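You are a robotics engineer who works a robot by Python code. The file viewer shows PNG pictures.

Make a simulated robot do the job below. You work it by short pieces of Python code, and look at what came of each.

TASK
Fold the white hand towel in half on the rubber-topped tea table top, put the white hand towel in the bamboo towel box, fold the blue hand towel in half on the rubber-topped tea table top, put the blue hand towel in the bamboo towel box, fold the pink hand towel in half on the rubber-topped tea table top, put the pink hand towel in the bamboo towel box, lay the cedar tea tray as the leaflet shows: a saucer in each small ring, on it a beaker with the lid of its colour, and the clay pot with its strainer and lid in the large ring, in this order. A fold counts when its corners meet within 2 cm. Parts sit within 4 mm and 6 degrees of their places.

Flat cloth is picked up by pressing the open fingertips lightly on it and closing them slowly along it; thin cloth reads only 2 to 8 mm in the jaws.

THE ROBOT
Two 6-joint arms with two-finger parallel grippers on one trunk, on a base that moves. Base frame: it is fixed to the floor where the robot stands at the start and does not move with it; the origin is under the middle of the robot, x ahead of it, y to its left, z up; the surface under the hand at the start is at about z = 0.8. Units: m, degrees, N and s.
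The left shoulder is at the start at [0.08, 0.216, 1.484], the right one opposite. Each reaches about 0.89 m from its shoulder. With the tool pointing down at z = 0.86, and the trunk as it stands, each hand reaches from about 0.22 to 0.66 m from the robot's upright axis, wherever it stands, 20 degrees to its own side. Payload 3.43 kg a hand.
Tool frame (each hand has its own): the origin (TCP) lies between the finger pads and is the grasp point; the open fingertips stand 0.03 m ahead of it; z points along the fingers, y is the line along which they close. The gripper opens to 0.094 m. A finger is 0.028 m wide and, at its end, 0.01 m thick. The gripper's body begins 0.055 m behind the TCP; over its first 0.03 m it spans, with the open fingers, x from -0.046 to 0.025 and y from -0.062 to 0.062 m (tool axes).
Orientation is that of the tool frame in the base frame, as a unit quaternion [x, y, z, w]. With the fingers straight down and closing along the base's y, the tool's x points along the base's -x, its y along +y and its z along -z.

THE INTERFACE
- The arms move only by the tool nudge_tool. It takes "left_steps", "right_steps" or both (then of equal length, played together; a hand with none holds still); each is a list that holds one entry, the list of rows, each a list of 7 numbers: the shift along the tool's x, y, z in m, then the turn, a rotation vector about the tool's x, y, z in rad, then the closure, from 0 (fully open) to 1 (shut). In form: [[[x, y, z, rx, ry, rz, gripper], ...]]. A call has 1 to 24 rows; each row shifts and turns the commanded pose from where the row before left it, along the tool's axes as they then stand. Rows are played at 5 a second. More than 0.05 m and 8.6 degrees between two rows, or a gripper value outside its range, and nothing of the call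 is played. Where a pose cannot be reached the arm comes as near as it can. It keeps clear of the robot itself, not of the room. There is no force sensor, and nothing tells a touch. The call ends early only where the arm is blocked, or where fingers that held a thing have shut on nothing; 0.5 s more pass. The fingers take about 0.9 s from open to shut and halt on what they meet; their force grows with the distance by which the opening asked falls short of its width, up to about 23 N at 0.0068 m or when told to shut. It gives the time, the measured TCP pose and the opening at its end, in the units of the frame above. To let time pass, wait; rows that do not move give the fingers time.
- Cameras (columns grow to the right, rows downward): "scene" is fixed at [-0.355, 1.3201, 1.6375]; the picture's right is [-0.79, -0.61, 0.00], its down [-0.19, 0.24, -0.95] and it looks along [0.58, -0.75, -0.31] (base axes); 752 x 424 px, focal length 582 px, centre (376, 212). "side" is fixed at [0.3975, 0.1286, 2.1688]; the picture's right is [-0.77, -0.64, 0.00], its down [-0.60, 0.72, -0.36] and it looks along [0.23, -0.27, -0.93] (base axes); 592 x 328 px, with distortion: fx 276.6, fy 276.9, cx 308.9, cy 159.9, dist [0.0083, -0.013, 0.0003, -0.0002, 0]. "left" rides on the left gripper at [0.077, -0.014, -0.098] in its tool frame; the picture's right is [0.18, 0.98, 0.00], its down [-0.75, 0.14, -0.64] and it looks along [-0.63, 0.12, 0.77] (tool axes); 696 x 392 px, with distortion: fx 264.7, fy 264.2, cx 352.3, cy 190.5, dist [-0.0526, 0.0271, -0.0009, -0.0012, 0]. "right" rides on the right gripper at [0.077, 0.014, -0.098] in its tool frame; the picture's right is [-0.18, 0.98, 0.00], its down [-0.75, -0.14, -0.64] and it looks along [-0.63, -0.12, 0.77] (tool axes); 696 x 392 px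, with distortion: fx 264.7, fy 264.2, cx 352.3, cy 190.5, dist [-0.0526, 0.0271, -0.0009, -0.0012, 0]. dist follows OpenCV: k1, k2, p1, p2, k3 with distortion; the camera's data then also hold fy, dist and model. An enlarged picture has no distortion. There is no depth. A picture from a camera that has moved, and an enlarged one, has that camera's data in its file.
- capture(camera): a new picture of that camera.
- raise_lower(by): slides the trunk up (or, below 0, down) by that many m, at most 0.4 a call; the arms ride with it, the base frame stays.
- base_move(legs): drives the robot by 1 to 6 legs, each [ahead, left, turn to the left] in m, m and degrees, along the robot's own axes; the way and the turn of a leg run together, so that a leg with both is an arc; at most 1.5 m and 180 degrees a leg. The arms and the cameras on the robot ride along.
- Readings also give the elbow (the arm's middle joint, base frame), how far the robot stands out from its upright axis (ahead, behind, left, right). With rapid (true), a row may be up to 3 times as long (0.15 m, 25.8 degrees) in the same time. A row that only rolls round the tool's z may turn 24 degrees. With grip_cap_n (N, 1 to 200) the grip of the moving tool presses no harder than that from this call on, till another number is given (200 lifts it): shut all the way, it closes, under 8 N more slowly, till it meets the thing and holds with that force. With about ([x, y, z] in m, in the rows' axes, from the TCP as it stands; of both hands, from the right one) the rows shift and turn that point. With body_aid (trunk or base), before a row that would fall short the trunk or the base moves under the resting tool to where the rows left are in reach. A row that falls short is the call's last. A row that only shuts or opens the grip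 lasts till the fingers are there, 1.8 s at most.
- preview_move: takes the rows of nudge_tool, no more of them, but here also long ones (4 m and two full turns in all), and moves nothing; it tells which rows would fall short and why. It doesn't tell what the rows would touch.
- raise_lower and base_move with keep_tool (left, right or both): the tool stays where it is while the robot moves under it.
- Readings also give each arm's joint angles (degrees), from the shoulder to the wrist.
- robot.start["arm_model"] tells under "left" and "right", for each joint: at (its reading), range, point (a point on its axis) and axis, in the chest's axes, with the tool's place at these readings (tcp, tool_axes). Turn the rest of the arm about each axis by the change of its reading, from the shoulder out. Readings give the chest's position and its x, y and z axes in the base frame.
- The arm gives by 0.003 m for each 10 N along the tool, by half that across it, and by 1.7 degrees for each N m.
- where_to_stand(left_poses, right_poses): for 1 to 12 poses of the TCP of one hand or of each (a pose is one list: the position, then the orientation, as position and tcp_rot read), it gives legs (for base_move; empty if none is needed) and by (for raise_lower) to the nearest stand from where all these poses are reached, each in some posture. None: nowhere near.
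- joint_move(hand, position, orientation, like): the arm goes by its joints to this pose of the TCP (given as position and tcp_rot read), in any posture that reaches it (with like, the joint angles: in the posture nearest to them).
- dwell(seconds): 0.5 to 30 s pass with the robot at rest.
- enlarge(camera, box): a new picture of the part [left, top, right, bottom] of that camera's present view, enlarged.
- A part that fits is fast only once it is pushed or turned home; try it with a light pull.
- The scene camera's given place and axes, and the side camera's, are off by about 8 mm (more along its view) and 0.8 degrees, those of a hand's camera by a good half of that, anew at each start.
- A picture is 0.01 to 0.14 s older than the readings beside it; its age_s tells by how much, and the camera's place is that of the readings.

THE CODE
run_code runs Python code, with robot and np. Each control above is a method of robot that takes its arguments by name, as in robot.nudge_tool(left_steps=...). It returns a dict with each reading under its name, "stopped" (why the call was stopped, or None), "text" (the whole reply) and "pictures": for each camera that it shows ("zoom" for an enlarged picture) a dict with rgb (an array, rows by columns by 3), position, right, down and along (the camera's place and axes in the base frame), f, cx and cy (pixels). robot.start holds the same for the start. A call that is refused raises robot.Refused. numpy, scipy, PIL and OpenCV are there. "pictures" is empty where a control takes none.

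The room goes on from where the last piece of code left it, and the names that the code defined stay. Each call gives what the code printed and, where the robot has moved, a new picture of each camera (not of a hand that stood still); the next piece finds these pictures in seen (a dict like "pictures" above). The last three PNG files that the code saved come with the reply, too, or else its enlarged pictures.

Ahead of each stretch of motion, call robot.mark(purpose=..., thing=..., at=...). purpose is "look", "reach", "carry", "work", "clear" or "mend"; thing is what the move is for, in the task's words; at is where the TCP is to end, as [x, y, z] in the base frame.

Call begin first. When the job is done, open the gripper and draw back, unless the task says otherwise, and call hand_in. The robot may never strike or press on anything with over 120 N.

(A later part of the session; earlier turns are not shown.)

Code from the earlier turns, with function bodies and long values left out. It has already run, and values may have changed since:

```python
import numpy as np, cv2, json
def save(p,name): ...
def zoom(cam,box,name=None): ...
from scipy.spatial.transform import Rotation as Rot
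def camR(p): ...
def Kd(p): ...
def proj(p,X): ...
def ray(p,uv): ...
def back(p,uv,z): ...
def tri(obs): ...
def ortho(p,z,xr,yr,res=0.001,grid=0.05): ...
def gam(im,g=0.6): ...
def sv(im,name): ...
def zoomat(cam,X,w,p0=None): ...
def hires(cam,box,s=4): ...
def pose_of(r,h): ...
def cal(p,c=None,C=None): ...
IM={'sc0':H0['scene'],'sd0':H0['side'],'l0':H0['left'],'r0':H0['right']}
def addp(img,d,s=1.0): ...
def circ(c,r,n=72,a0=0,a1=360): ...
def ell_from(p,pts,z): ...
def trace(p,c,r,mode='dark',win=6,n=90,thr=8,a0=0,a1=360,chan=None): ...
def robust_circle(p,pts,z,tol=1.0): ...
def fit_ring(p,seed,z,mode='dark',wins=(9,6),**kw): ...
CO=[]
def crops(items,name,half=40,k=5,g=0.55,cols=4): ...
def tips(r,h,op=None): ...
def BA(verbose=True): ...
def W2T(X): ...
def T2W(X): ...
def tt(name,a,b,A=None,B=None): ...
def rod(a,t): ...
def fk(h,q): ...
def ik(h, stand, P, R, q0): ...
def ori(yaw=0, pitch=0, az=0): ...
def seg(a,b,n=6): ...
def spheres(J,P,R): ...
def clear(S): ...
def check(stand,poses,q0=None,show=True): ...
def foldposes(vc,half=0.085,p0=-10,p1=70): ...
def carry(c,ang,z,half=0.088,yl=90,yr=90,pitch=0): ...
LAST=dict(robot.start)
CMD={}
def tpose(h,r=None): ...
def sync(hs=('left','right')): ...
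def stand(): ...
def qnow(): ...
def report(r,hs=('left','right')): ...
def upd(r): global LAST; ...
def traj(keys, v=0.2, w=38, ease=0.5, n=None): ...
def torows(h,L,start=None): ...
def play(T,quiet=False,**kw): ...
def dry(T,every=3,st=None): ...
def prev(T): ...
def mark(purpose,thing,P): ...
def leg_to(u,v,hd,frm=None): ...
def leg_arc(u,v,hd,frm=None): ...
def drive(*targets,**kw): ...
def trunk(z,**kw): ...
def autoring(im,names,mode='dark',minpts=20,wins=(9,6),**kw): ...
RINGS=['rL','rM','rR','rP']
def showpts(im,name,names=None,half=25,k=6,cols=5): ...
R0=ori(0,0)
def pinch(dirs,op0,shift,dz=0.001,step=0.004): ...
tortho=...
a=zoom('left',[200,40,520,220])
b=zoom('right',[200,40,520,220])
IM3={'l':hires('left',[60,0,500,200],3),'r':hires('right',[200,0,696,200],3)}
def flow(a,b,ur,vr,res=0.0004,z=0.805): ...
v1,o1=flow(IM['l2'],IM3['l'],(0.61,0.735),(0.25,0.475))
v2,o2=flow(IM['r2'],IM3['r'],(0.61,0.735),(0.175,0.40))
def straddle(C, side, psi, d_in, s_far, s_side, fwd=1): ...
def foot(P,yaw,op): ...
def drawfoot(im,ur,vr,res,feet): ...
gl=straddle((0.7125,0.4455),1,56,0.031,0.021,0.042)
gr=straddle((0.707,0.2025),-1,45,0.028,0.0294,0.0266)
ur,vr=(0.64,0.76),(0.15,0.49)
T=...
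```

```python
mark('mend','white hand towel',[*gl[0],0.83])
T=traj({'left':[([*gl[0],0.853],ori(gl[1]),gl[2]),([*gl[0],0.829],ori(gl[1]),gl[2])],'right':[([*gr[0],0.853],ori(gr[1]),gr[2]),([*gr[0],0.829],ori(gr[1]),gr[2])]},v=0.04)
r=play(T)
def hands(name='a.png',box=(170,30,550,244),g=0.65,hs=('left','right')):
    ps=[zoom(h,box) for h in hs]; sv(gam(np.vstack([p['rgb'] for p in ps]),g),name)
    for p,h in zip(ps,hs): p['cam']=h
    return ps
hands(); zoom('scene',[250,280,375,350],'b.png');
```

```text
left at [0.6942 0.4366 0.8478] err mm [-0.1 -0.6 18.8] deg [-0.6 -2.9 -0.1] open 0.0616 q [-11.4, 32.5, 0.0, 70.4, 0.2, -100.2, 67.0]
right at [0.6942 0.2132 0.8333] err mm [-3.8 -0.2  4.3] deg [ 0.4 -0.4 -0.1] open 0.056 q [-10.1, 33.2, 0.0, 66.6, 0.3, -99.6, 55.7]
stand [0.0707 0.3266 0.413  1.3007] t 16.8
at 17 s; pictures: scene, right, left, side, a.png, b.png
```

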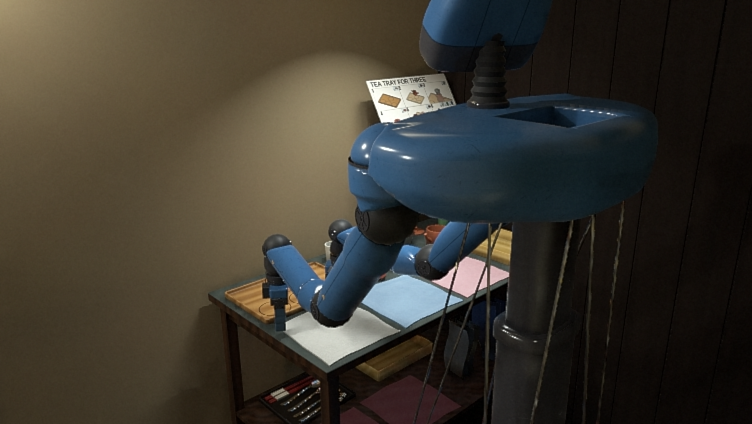

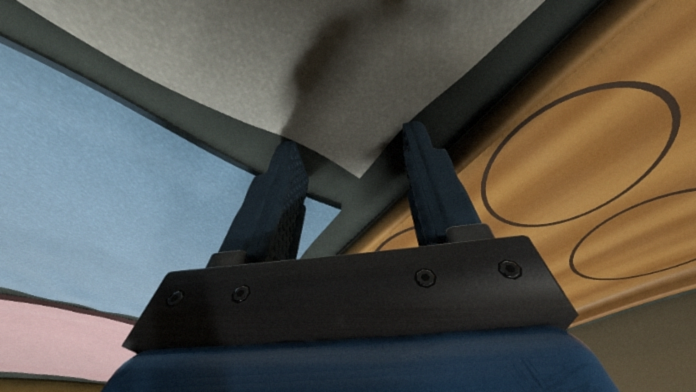

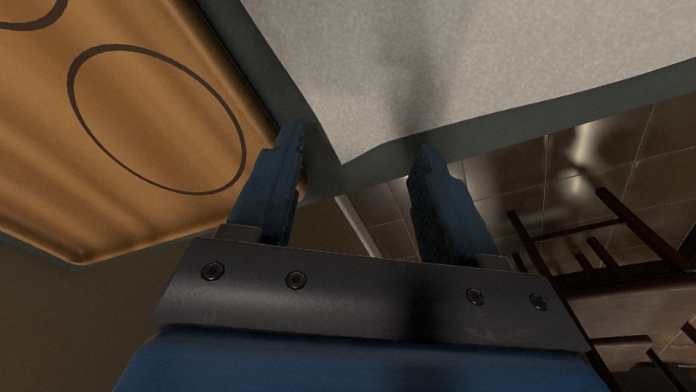

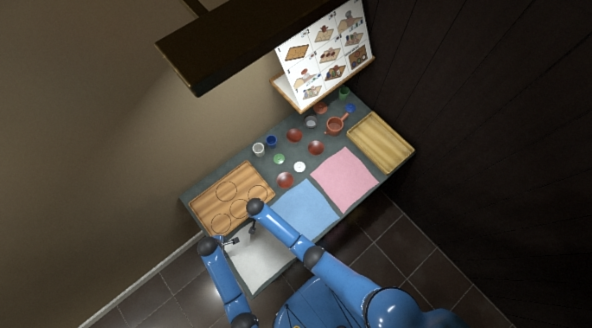

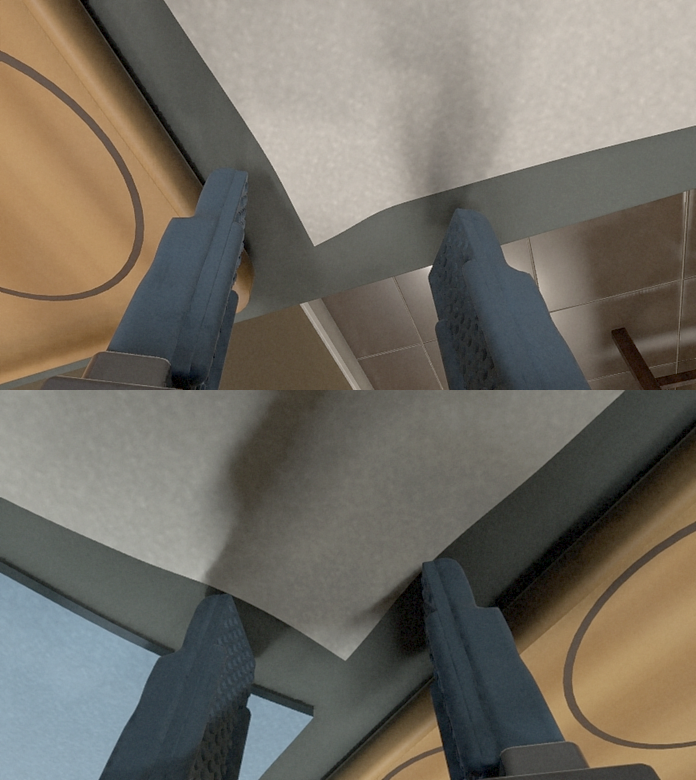

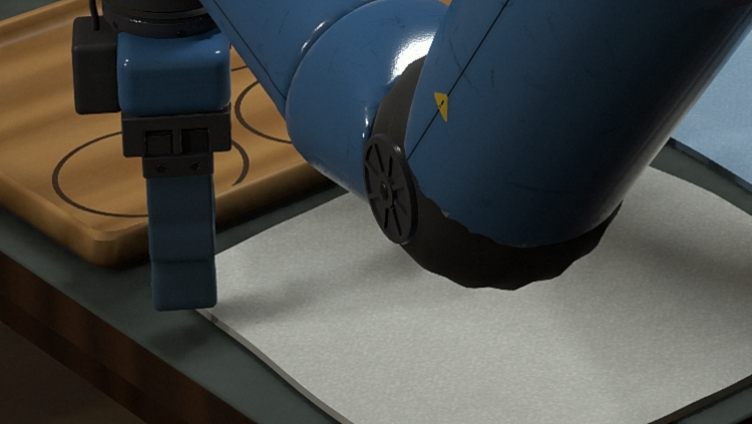

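```python
a=zoom('right',[240,110,380,190]); b=zoom('right',[350,100,490,180]); sv(gam(np.vstack([a['rgb'],b['rgb']]),0.45),'a.png')
a=zoom('left',[230,110,370,190]); sv(gam(a['rgb'],0.5),'b.png')
pl=hires('left',[40,0,560,260],2); pr=hires('right',[150,0,696,260],2)
ims=[]
for p,h in((pl,'left'),(pr,'right')):
    P,R=tpose(h); o=LAST[h+'_opening']/2
    feet=[P+R.apply([[sx*0.014,sy*(o+t),0.03] for sx,t in((1,0),(-1,0),(-1,0.01),(1,0.01))]) for sy in(1,-1)]
    print(h,np.array(feet).round(4))
    ims.append(drawfoot(tortho(cal(p),0.805,ur,vr,0.0003),ur,vr,0.0003,feet))
sv(np.vstack(ims),'c.png')
IM['tmp']=pl; n=len(CO); autoring('tmp',RINGS,wins=(16,14)); IM['tmp']=pr; autoring('tmp',RINGS,wins=(16,14)); del CO[n:]; del IM['tmp']
```

```text
left [[[0.6624 0.442  0.8161]
  [0.6781 0.4652 0.8167]
  [0.6698 0.4708 0.8162]
  [0.6541 0.4476 0.8156]]

 [[0.7133 0.4074 0.819 ]
  [0.729  0.4306 0.8196]
  [0.7373 0.425  0.82  ]
  [0.7216 0.4018 0.8195]]]
right [[[0.7044 0.243  0.8036]
  [0.7242 0.2232 0.8035]
  [0.7312 0.2303 0.8036]
  [0.7115 0.2501 0.8036]]

 [[0.6647 0.2035 0.8031]
  [0.6845 0.1837 0.803 ]
  [0.6774 0.1766 0.803 ]
  [0.6576 0.1965 0.803 ]]]
tmp rL 90 [0.7 0.6 0. ] 0.0 True
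tmp rM 90 [-0.5  0.6  0. ] 0.1 True
tmp rP 26 [-0.   0.9  0. ] 0.0 True
at 17 s; pictures: a.png, b.png, c.png
```

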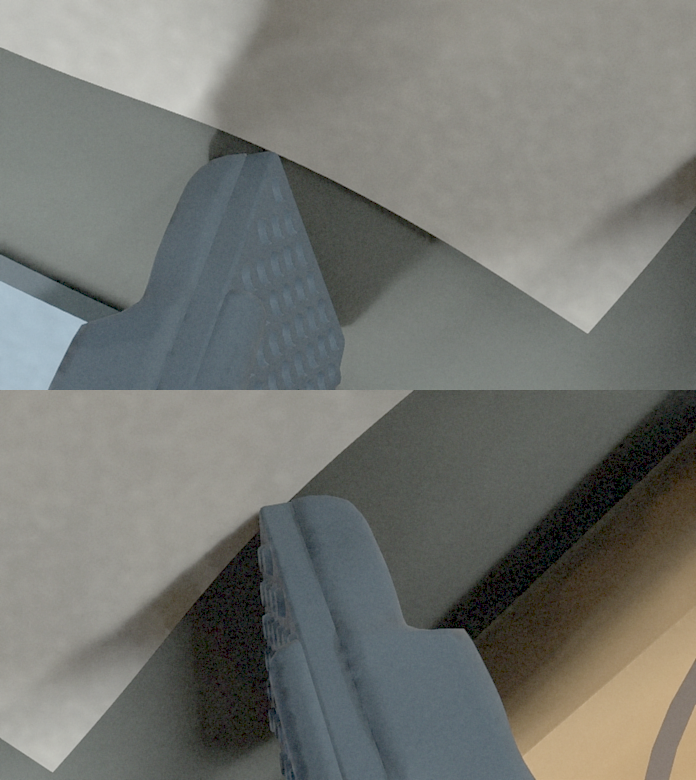

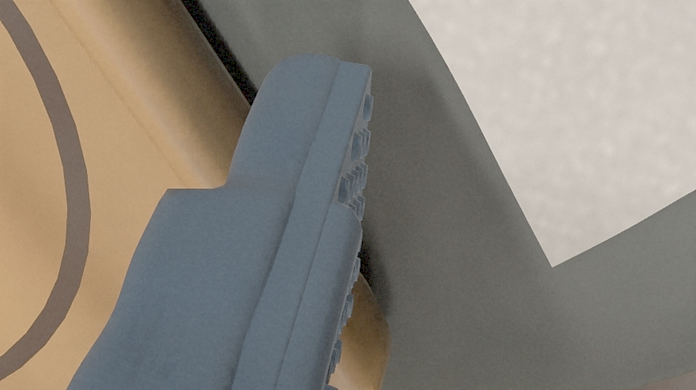

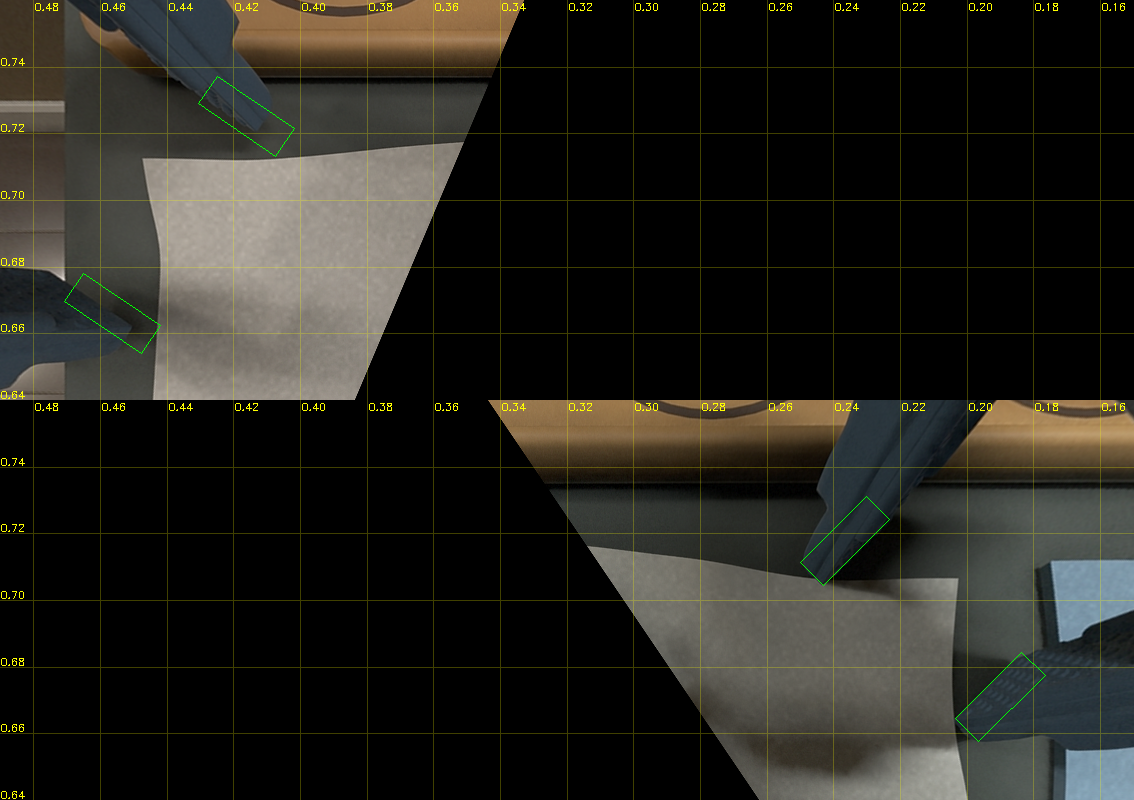

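```python
def astride(F,side,psi,o,z,alpha=0):
    # F: inner bottom corner of the far finger
    ps=np.radians(psi); yh=np.array([np.sin(ps),-side*np.cos(ps)])
    Q=np.r_[np.array(F)-yh*o/2,z]; R=ori(side*psi,alpha,side*psi)
    return (Q-R.apply([0.014,0,0.03]),R,o)
def feet_of(k):
    P,R,o=k; return [P+R.apply([[sx*0.014,sy*(o/2+t),0.03] for sx,t in((1,0),(-1,0),(-1,0.01),(1,0.01))]) for sy in(1,-1)]
L0=lambda z:astride((0.7152,0.4255),1,75,0.09,z); R0_=lambda z:astride((0.7105,0.236),-1,63,0.09,z,14)
for k in (L0(0.8),R0_(0.8)): print(np.array(feet_of(k)).round(4).reshape(-1,3).tolist())
cl,cr=CMD['left'],CMD['right']
T=traj({'left':[(cl[0]+[-0.002,0,0.025],cl[1],0.063),L0(0.824),L0(0.799)],'right':[(cr[0]+[-0.002,0,0.014],cr[1],0.056),R0_(0.816),R0_(0.799)]},v=0.035,w=25)
dry(T); prev(T)
sv(np.vstack([drawfoot(tortho(cal(p),0.805,(0.6,0.76),vr,0.0003),(0.6,0.76),vr,0.0003,feet_of(L0(0.8))+feet_of(R0_(0.8))) for p in (pl,pr)]),'a.png')
```

```text
[[0.6283, 0.4488, 0.8], [0.6355, 0.4758, 0.8], [0.6259, 0.4784, 0.8], [0.6186, 0.4514, 0.8], [0.7152, 0.4255, 0.8], [0.7224, 0.4525, 0.8], [0.7321, 0.45, 0.8], [0.7249, 0.4229, 0.8]]
[[0.7105, 0.236, 0.8], [0.7228, 0.2118, 0.8068], [0.7317, 0.2163, 0.8068], [0.7194, 0.2405, 0.8], [0.6303, 0.1951, 0.8], [0.6426, 0.1709, 0.8068], [0.6337, 0.1664, 0.8068], [0.6214, 0.1906, 0.8]]
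rows 15
l e0 [-11  35  64   0 -99  67] table 0.075 | r e0 [-10  35  64   0 -99  56] table 0.074 | gap 0.045
l e0 [ -11   35   68    0 -103   67] table 0.096 | r e0 [ -10   34   66    0 -101   56] table 0.085 | gap 0.046
l e0 [ -11   33   71    0 -104   74] table 0.098 | r e0 [ -12   31   72   -5 -102   64] table 0.090 | gap 0.034
l e0 [ -10   31   74    0 -106   85] table 0.098 | r e0 [ -16   28   77  -14 -102   76] table 0.093 | gap 0.026
l e0 [ -10   31   72    0 -103   85] table 0.081 | r e0 [ -16   28   76  -14 -101   76] table 0.081 | gap 0.024
l e0 [ -10   31   71    0 -101   85] table 0.073 | r e0 [ -16   28   75  -14 -100   76] table 0.076 | gap 0.024
every row is in reach
at 17 s; pictures: scene, side, a.png
```

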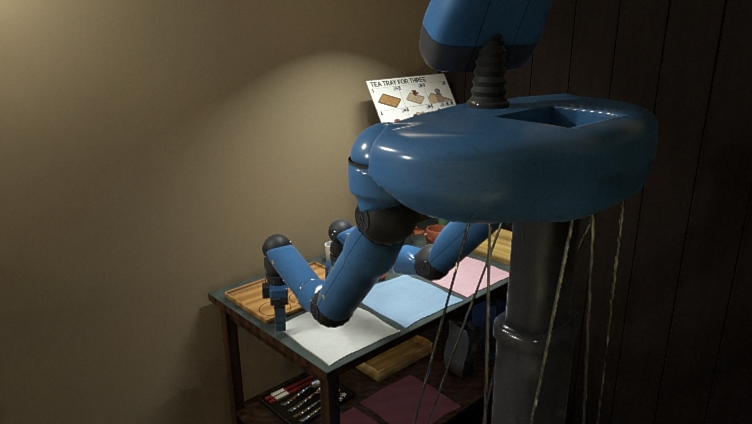

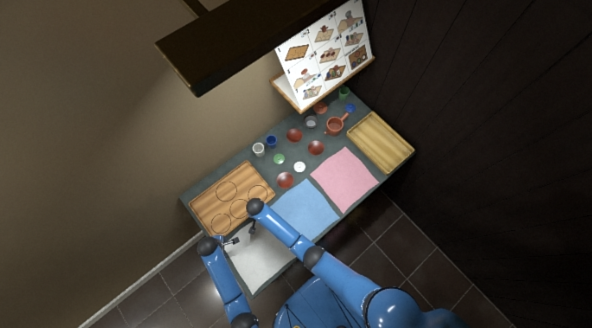

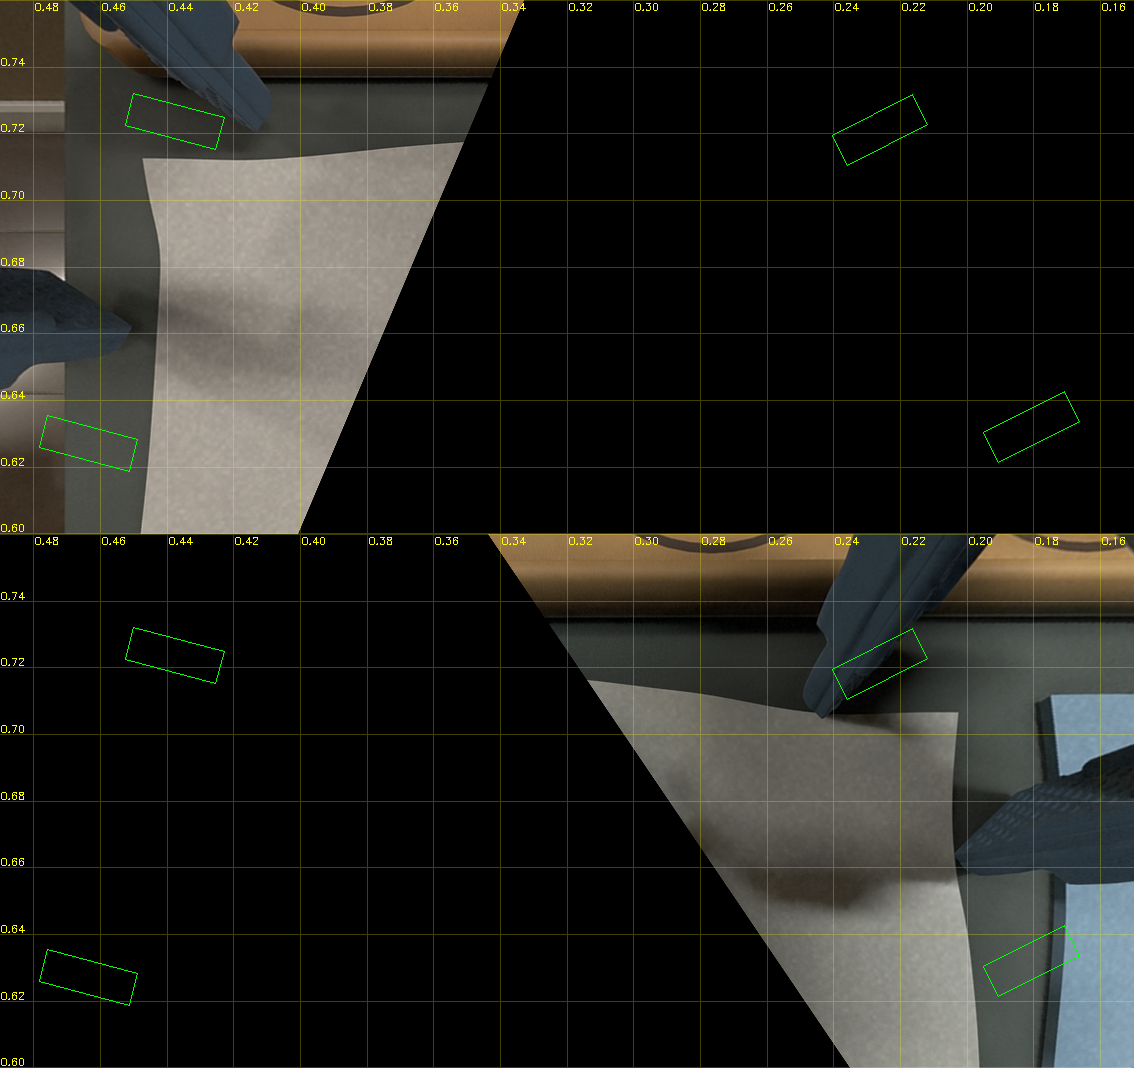

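```python
R0_=lambda z:astride((0.7105,0.236),-1,63,0.09,z,13)
T=traj({'left':[(cl[0]+[-0.003,0,0.026],cl[1],0.063),L0(0.824)],'right':[(cr[0]+[-0.003,0,0.014],cr[1],0.056),R0_(0.816)]},v=0.04,w=25)
r=play(T)
def feet_now(h): return feet_of((*tpose(h),LAST[h+'_opening']))
for h in CMD: print(np.array(feet_now(h)).round(4).reshape(-1,3).tolist())
```

```text
left at [0.6755 0.4505 0.8534] err mm [ 0.1 -0.1 -0.6] deg [ 0.1 -0.1 -0.3] open 0.0882 q [-10.6, 29.8, 0.0, 76.7, -0.1, -106.4, 84.8]
right at [0.674  0.2092 0.8477] err mm [ 0.5 -0.3 -0.7] deg [ 0.2 -0.5 -0. ] open 0.0908 q [-15.2, 26.7, 0.0, 79.7, -13.0, -103.0, 75.3]
stand [0.0778 0.327  0.4074 1.3003] t 19.8
[[0.6293, 0.4487, 0.8233], [0.6367, 0.4757, 0.8234], [0.627, 0.4783, 0.8234], [0.6196, 0.4513, 0.8233], [0.7144, 0.4255, 0.8234], [0.7217, 0.4525, 0.8235], [0.7314, 0.4498, 0.8235], [0.724, 0.4228, 0.8234]]
[[0.7116, 0.236, 0.8157], [0.724, 0.2117, 0.822], [0.7329, 0.2162, 0.8221], [0.7205, 0.2405, 0.8158], [0.6307, 0.1948, 0.8149], [0.643, 0.1705, 0.8212], [0.6341, 0.166, 0.8212], [0.6218, 0.1903, 0.8148]]
at 20 s; pictures: scene, right, left, side
```

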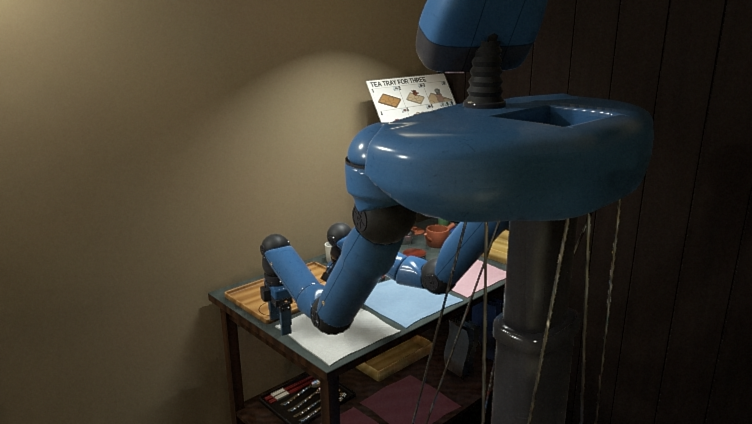

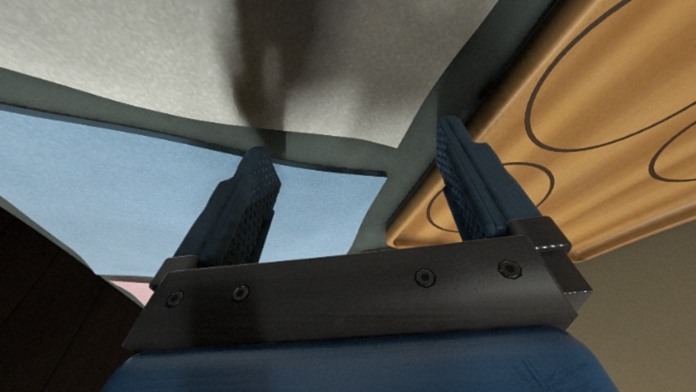

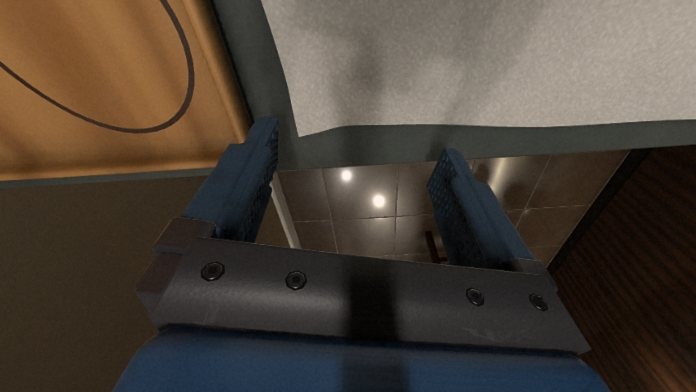

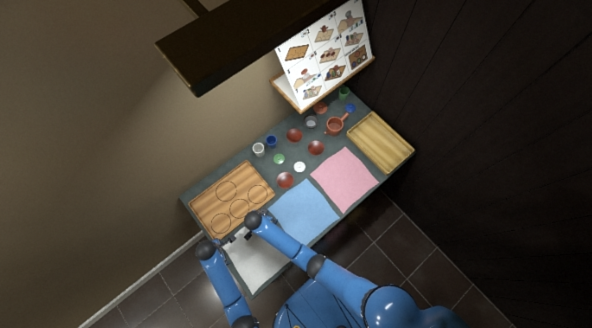

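```python
L0=lambda z:astride((0.7158,0.426),1,75,0.09,z); R0_=lambda z:astride((0.7098,0.236),-1,63,0.09,z,13)
r=play(traj({'left':[L0(0.813)],'right':[R0_(0.807)]},v=0.05,ease=0.2))
if all(tpose(h)[0][2]-CMD[h][0][2]<0.0025 for h in CMD):
    r=play(traj({'left':[L0(0.7995)],'right':[R0_(0.7995)]},v=0.04,ease=0.2))
for h in CMD: print(np.array(feet_now(h)).round(4).reshape(-1,3).tolist())
hands();
```

```text
left at [0.6759 0.4508 0.8422] err mm [-0.  -0.3 -0.8] deg [ 0.1 -0.1 -0.3] open 0.0882 q [-10.5, 29.6, 0.0, 75.0, -0.1, -104.5, 84.8]
right at [0.6729 0.209  0.8385] err mm [ 0.1 -0.4 -0.9] deg [ 0.2 -0.5 -0. ] open 0.0908 q [-15.2, 26.3, 0.0, 78.7, -12.9, -101.6, 75.7]
stand [0.0777 0.3269 0.4074 1.3003] t 20.9
left at [0.6761 0.4512 0.8303] err mm [ 0.1 -0.   0.8] deg [ 0.1 -0.1 -0.3] open 0.0882 q [-10.4, 29.4, 0.0, 73.1, -0.1, -102.4, 84.7]
right at [0.6734 0.209  0.8334] err mm [ 0.5 -0.5  1.5] deg [ 0.1 -0.4  0.1] open 0.0906 q [-15.3, 26.4, 0.0, 77.6, -13.0, -100.7, 75.8]
stand [0.0772 0.3267 0.4017 1.3005] t 21.7
[[0.6299, 0.4493, 0.8002], [0.6373, 0.4763, 0.8003], [0.6276, 0.4789, 0.8003], [0.6202, 0.4519, 0.8002], [0.715, 0.4261, 0.8003], [0.7223, 0.4531, 0.8004], [0.732, 0.4505, 0.8004], [0.7246, 0.4234, 0.8003]]
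[[0.7108, 0.2358, 0.8013], [0.7232, 0.2115, 0.8077], [0.7321, 0.2161, 0.8077], [0.7197, 0.2403, 0.8014], [0.6301, 0.1945, 0.8007], [0.6425, 0.1702, 0.8071], [0.6336, 0.1656, 0.807], [0.6212, 0.1899, 0.8006]]
at 22 s; pictures: scene, right, left, side, a.png
```

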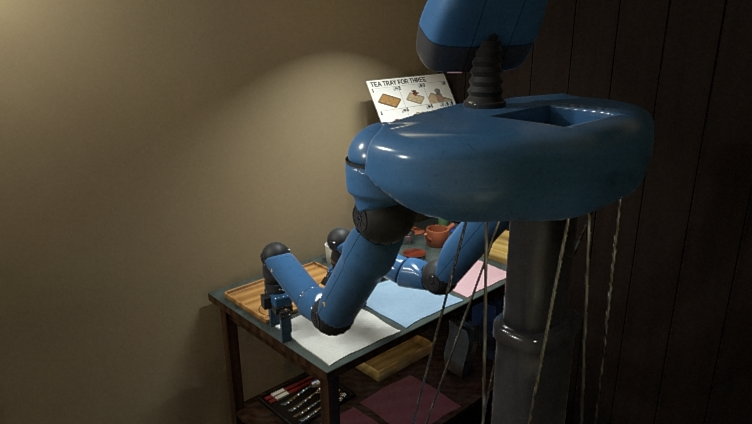

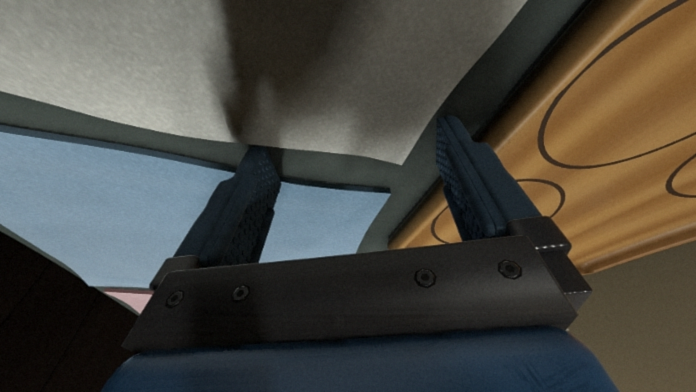

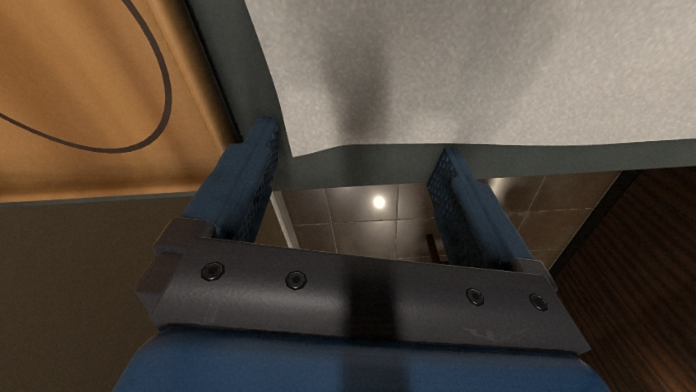

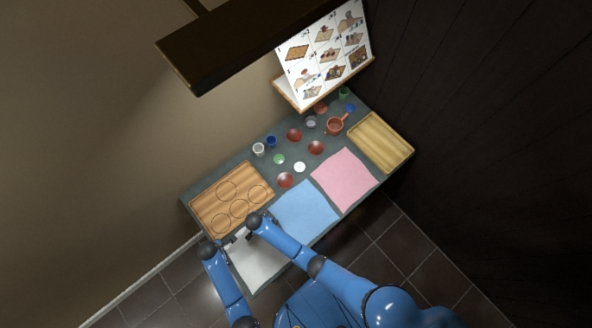

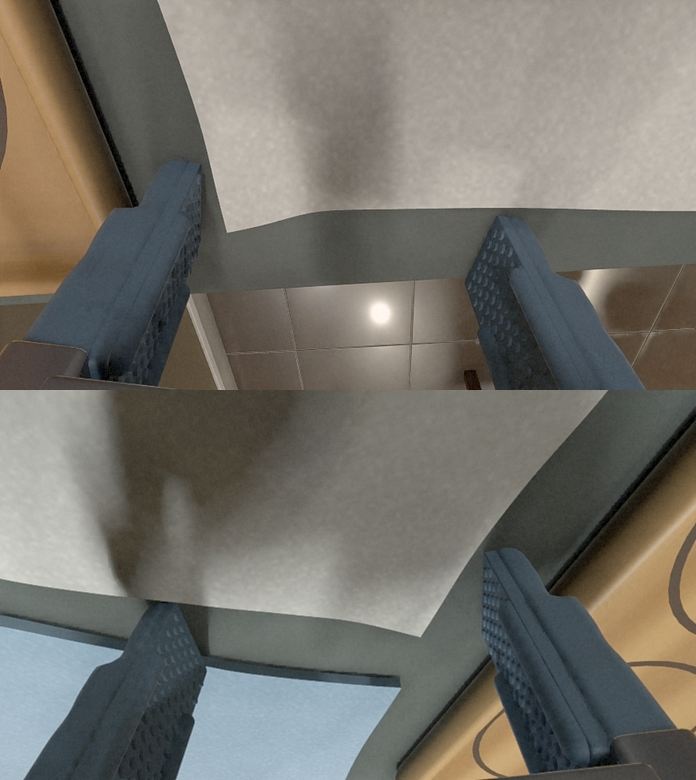

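```python
def twist_close(keys,side,zc=0.8007,n1=8,step=0.005,level=(0.046,0.026)):
    # keys: rows of (Fu,Fv,psi,o,alpha); then closes about the middle
    keys=np.array(keys,float); L=[]; s=np.linspace(0,1,len(keys))
    for i in range(1,n1+1):
        k=[np.interp(i/n1,s,keys[:,j]) for j in range(5)]; L.append(astride(k[:2],side,k[2],k[3],zc,k[4]))
    F,psi,o,al=keys[-1,:2],keys[-1,2],keys[-1,3],keys[-1,4]; ps=np.radians(psi); yh=np.array([np.sin(ps),-side*np.cos(ps)]); Q=F-yh*o/2
    for g in list(np.arange(o-step,0.0115,-step))+[0,0,0]:
        L.append(astride(Q+yh*g/2,side,psi,g,zc,al*np.clip((g-level[1])/(level[0]-level[1]),0,1)))
    return [(L[i][0],L[i][1],L[min(i+1,len(L)-1)][2]) for i in range(len(L)-1)]
T={'left':twist_close([(0.7158,0.426,75,0.09,0),(0.7125,0.413,65,0.076,0),(0.7072,0.410,49,0.056,0)],1),
   'right':twist_close([(0.7098,0.236,63,0.09,13),(0.7074,0.241,54,0.073,15),(0.7048,0.2415,45,0.056,14)],-1)}
print([round(g,4) for _,_,g in T['left']],len(T['right']))
dry(T,4)
mark('work','white hand towel',T['left'][-1][0])
r=play(T)
hands(); zoom('scene',[250,280,375,350],'b.png');
```

```text
[np.float64(0.083), np.float64(0.0795), np.float64(0.076), np.float64(0.071), np.float64(0.066), np.float64(0.061), np.float64(0.056), np.float64(0.051), np.float64(0.046), np.float64(0.041), np.float64(0.036), np.float64(0.031), np.float64(0.026), np.float64(0.021), np.float64(0.016), 0, 0, 0] 18
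rows 18
l e0 [ -11   30   72    0 -102   83] table 0.075 | r e0 [ -16   27   77  -13 -100   74] table 0.077 | gap 0.025
l e0 [ -11   32   69    0 -101   72] table 0.075 | r e0 [-16  27  77 -14 -98  66] table 0.077 | gap 0.027
l e0 [ -11   33   66    0 -100   60] table 0.075 | r e0 [-15  27  76 -12 -96  59] table 0.077 | gap 0.038
l e0 [ -11   33   66    0 -100   60] table 0.075 | r e0 [-11  31  70  -3 -99  56] table 0.076 | gap 0.049
l e0 [ -11   33   66    0 -100   60] table 0.075 | r e0 [ -10   33   68    0 -100   56] table 0.075 | gap 0.054
l e0 [ -11   33   66    0 -100   60] table 0.075 | r e0 [ -10   33   68    0 -100   56] table 0.075 | gap 0.054
left at [0.6946 0.4386 0.8304] err mm [-0.7 -0.3 -0.3] deg [ 0.1 -0.1 -0.2] open 0.0036 q [-11.4, 33.2, 0.0, 66.8, -0.1, -99.9, 59.8]
right at [0.6951 0.2111 0.8306] err mm [ 0.2 -0.7 -0.1] deg [ 0.2 -0.1 -0.1] open 0.0076 q [-10.0, 32.4, 0.0, 68.1, 0.2, -100.4, 55.6]
stand [0.0777 0.3269 0.4074 1.3003] t 27.8
at 28 s; pictures: scene, right, left, side, a.png, b.png
```

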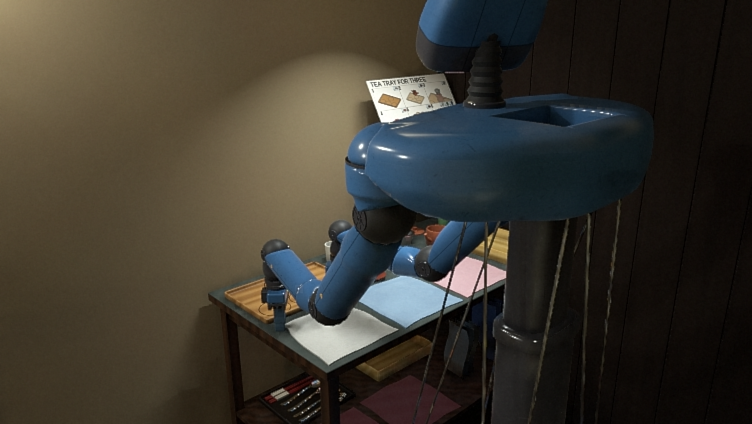

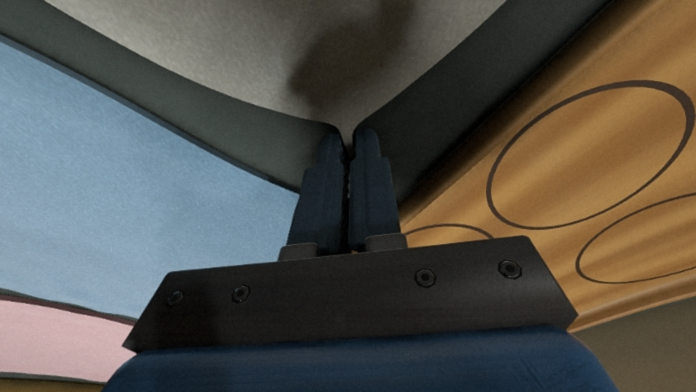

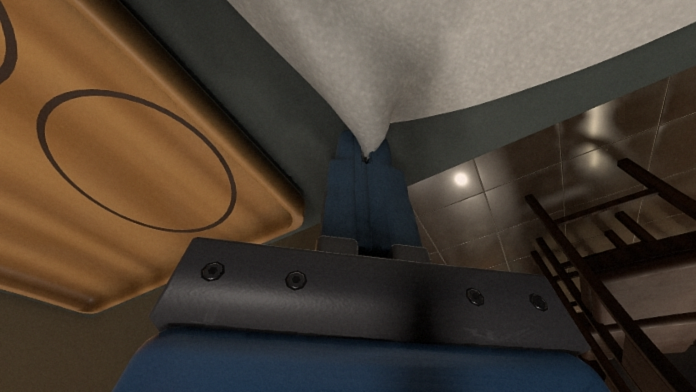

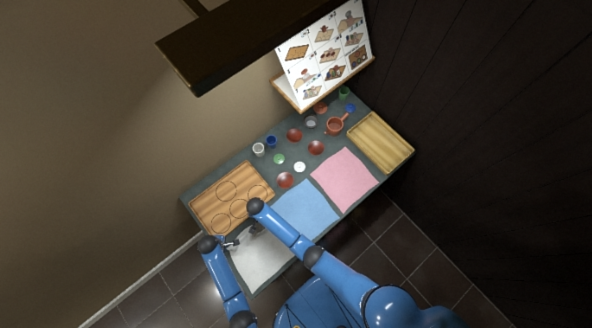

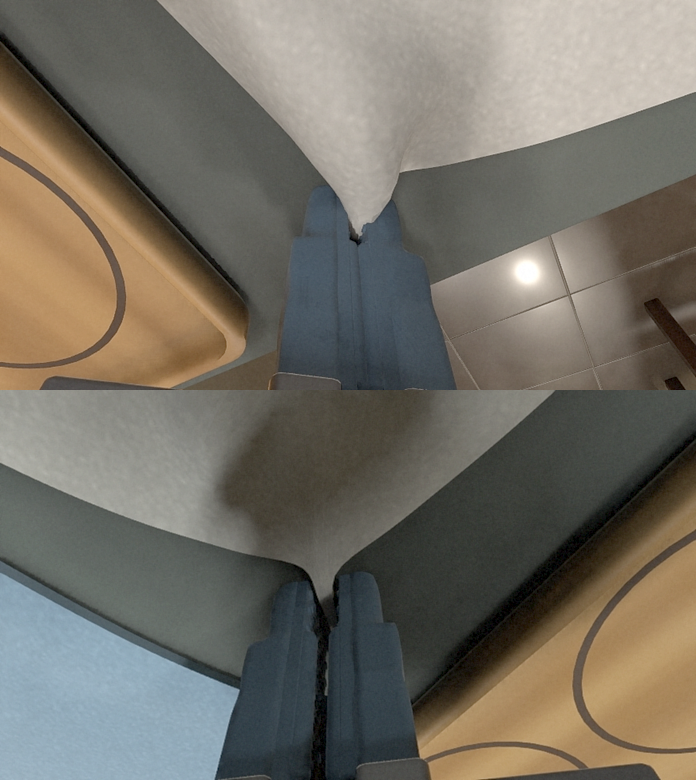

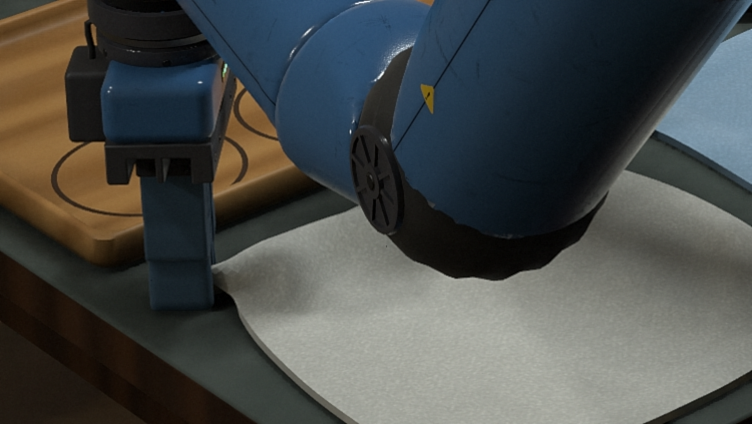

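```python
def Qof(h):
    P,R=CMD[h]; return P+R.apply([0.014,0,0.03])
def arc_keys(Q0,Rs,a0,a1,uend,zend,H,p1,n=5,dv=0):
    out=[]
    for a in np.linspace(a0,a1,n+1)[1:]:
        s=a/180; c=(Q0[0]+uend)/2; rr=(Q0[0]-uend)/2
        Q=np.array([c+rr*np.cos(np.radians(a)),Q0[1]+dv*s,Q0[2]+H*np.sin(np.radians(a))+(zend-Q0[2])*s])
        R=Rot.from_rotvec([0,-np.radians(p1*s),0])*Rs
        out.append((Q-R.apply([0.014,0,0.03]),R,0.0))
    return out
Q0={h:Qof(h) for h in CMD}; RS={h:CMD[h][1] for h in CMD}; print(Q0)
T=traj({h:arc_keys(Q0[h],RS[h],0,90,0.475,0.825,0.08,76) for h in CMD},v=0.1,w=25)
dry(T)
mark('work','white hand towel',T['left'][-1][0])
r=play(T)
hands(box=(100,0,600,280)); zoom('scene',[240,250,440,380],'b.png');
```

```text
{'left': array([0.6861, 0.4284, 0.8007]), 'right': array([0.685 , 0.2217, 0.8007])}
rows 11
l e0 [ -11   32   69    0 -100   60] table 0.079 | r e0 [ -10   32   70    0 -101   56] table 0.079 | gap 0.054
l e0 [ -13   23   92   -3 -101   61] table 0.117 | r e0 [ -12   22   93   -3 -102   56] table 0.118 | gap 0.054
l e0 [-16  11 112  -7 -98  62] table 0.140 | r e0 [-15  10 113  -7 -98  58] table 0.141 | gap 0.054
l e0 [-20  -1 125 -12 -89  65] table 0.140 | r e0 [-18  -2 126 -11 -89  61] table 0.142 | gap 0.054
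l e0 [-20  -2 126 -12 -88  65] table 0.139 | r e0 [-19  -3 127 -12 -88  61] table 0.141 | gap 0.054
left at [0.569  0.4387 0.9218] err mm [-0.3 -0.3 -0.3] deg [ 0.   0.2 -0.2] open 0.0036 q [-20.4, -2.4, 0.0, 126.5, -12.1, -88.0, 65.2]
right at [0.5694 0.2108 0.9213] err mm [ 0.1 -1.  -1.3] deg [ 0.  -0.2 -0. ] open 0.006 q [-18.9, -3.3, 0.0, 127.2, -11.8, -87.3, 60.9]
stand [0.0778 0.3269 0.4074 1.3003] t 30.5
at 31 s; pictures: scene, right, left, side, a.png, b.png
```

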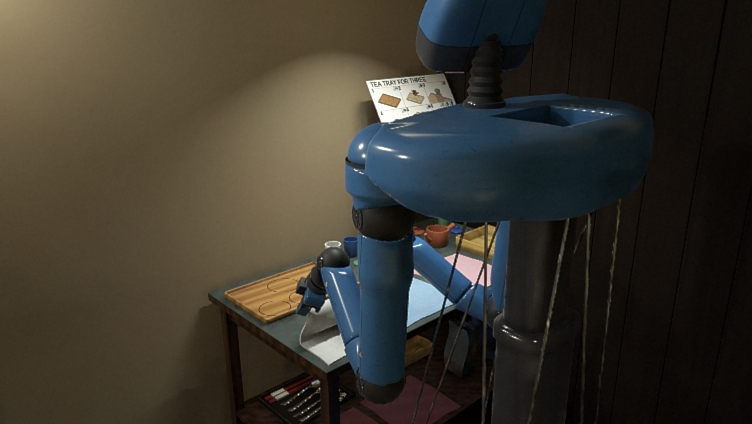

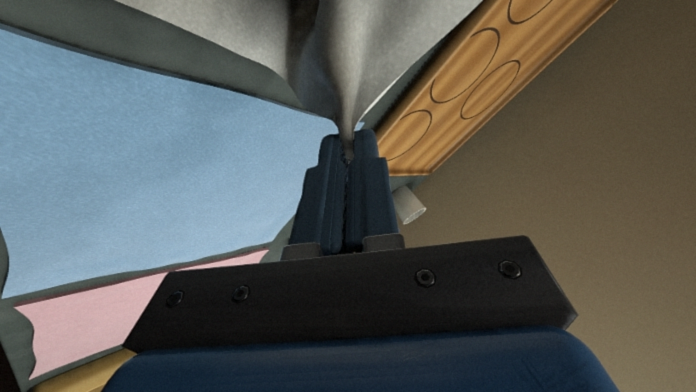

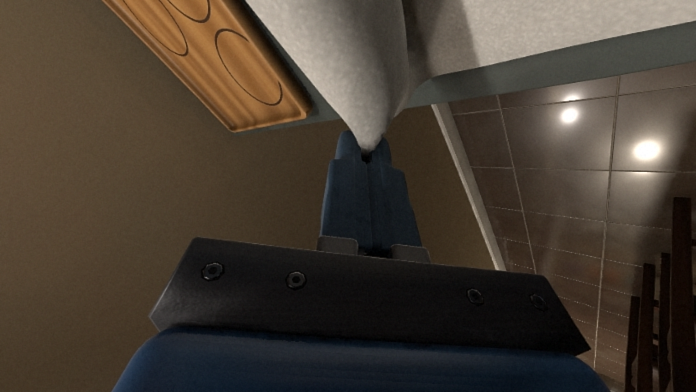

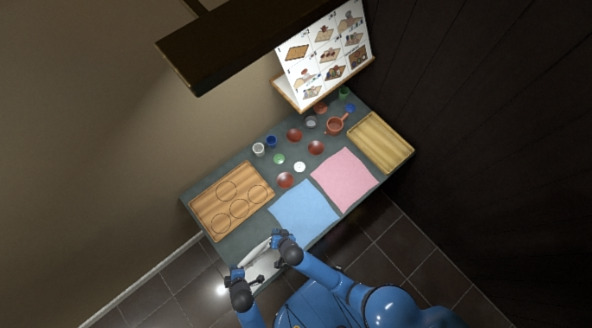

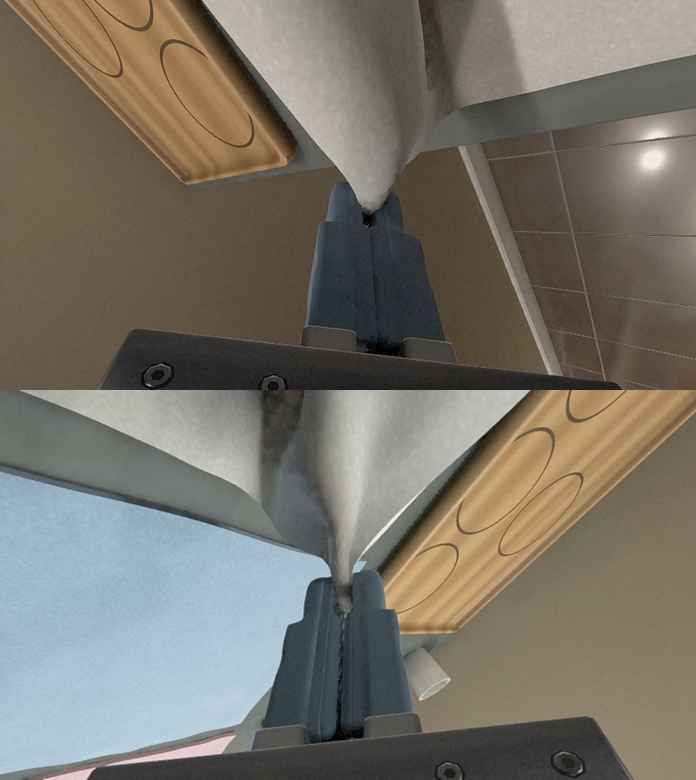

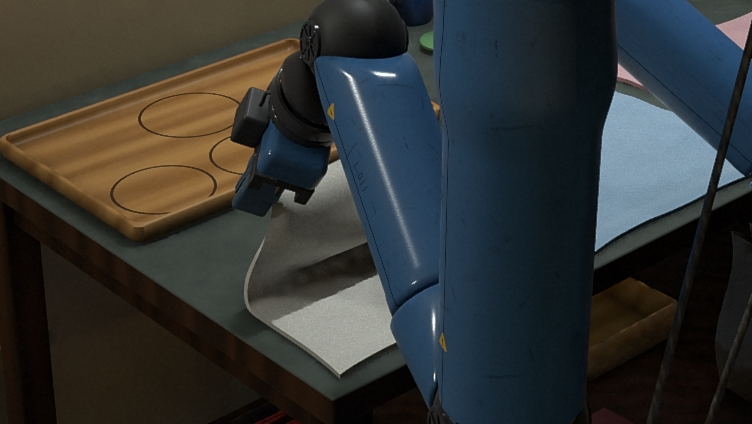

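```python
print('near-left corner now',W2T(back(cal(zoom('scene',[240,250,440,380]),'scene'),(340,373),0.805)))
def blend_keys(h,uend,zend,dv,p1=76,H=0.08,a0=90):
    out=[]; u1=(Q0[h][0]+0.475)/2
    for a in np.linspace(a0,180,6)[1:]:
        s=a/180; f=(a-90)/90
        Q=np.array([u1+(u1-uend)*np.cos(np.radians(a)),Q0[h][1]+dv*f,Q0[h][2]+H*np.sin(np.radians(a))+0.012+(zend-Q0[h][2]-0.012)*f])
        R=Rot.from_rotvec([0,-np.radians(38+(p1-38)*f),0])*RS[h]; out.append((Q-R.apply([0.014,0,0.03]),R,0.0))
    return out
T=traj({'left':blend_keys('left',0.470,0.824,0.006),'right':blend_keys('right',0.467,0.824,0.003)},v=0.1,w=25)
dry(T); prev(T)
mark('work','white hand towel',T['left'][-1][0])
r=play(T)
hands(box=(100,0,600,280)); zoom('scene',[260,290,400,380],'b.png'); zoom('side',[205,215,315,305],'c.png');
```

```text
near-left corner now [[0.4547 0.4542 0.805 ]]
rows 12
l e0 [-21  -4 127 -13 -87  66] table 0.138 | r e0 [-19  -4 128 -12 -87  61] table 0.140 | gap 0.054
l e0 [-26 -16 133 -20 -73  73] table 0.122 | r e0 [-25 -17 134 -20 -73  69] table 0.121 | gap 0.055
l e0 [-36 -29 132 -37 -55  93] table 0.091 | r e0 [-36 -30 132 -38 -56  90] table 0.094 | gap 0.056
l e0 [-46 -35 120 -70 -47 129] table 0.061 | r e0 [-49 -35 120 -71 -50 126] table 0.064 | gap 0.057
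l e0 [-48 -34 115 -80 -47 139] table 0.052 | r e0 [-51 -35 115 -80 -50 136] table 0.055 | gap 0.057
every row is in reach
left at [0.4429 0.4447 0.8406] err mm [-0.2 -0.3  0.4] deg [-0.1  0.  -0.3] open 0.0034 q [-48.3, -34.6, 0.0, 114.7, -80.0, -46.7, 139.5]
right at [0.4402 0.2142 0.8394] err mm [-0.1 -0.6 -1.5] deg [ 0.3 -0.4  0.4] open 0.0052 q [-50.6, -34.6, 0.0, 114.3, -80.9, -49.5, 137.5]
stand [0.0775 0.327  0.4074 1.3003] t 33.4
at 33 s; pictures: scene, right, left, side, a.png, b.png, c.png
```

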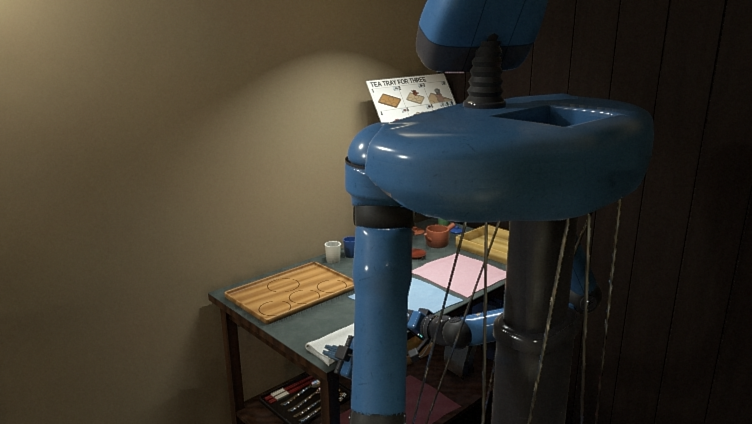

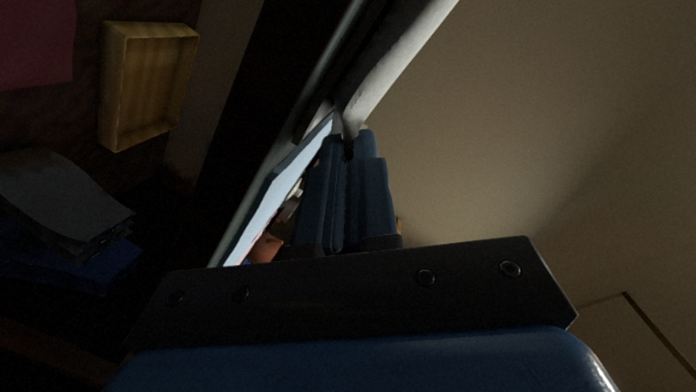

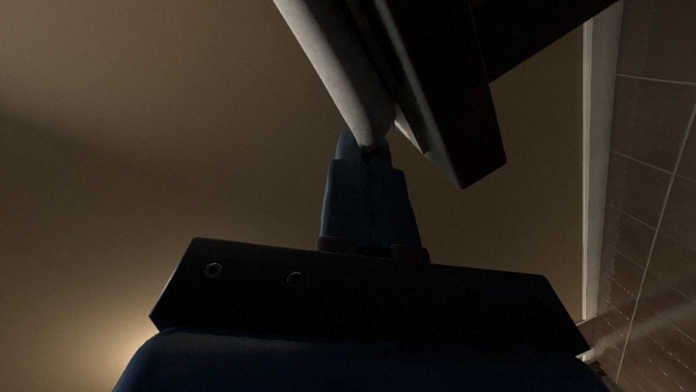

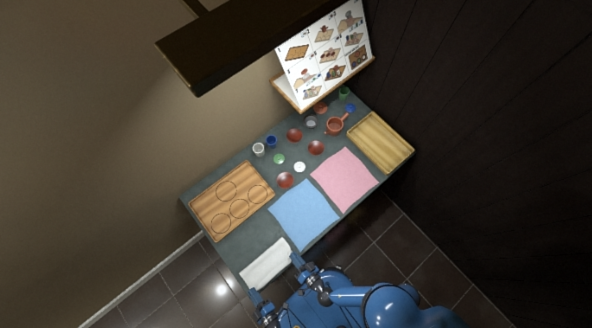

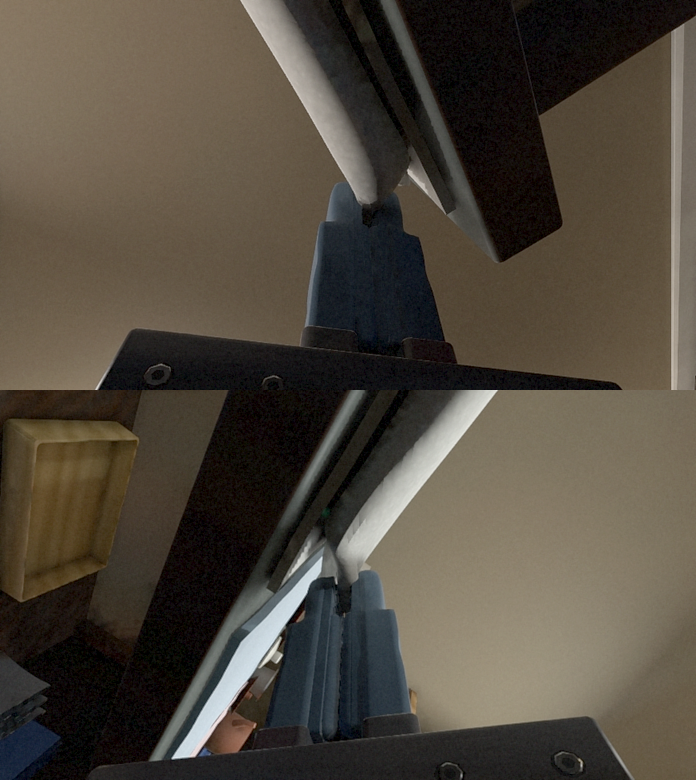

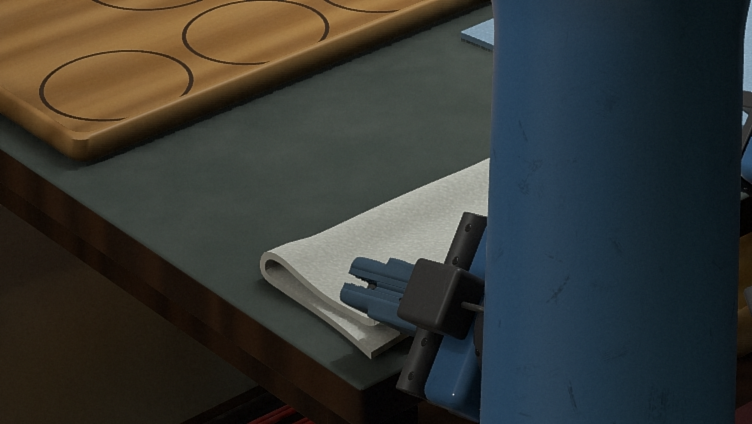

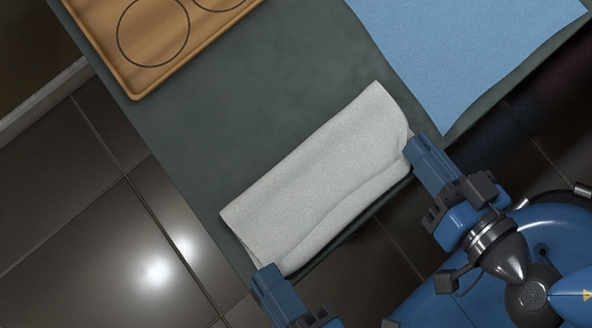

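```python
ps=hires('side',[215,215,315,305],6); sv(tortho(cal(ps),0.812,(0.40,0.66),(0.14,0.50),0.0004),'a.png')
p=zoom('scene',[298,330,358,368]); p['cam']='scene'; sv(gam(p['rgb'],0.6),'b.png'); pz=cal(p)
```

```text
at 33 s; pictures: a.png, b.png
```

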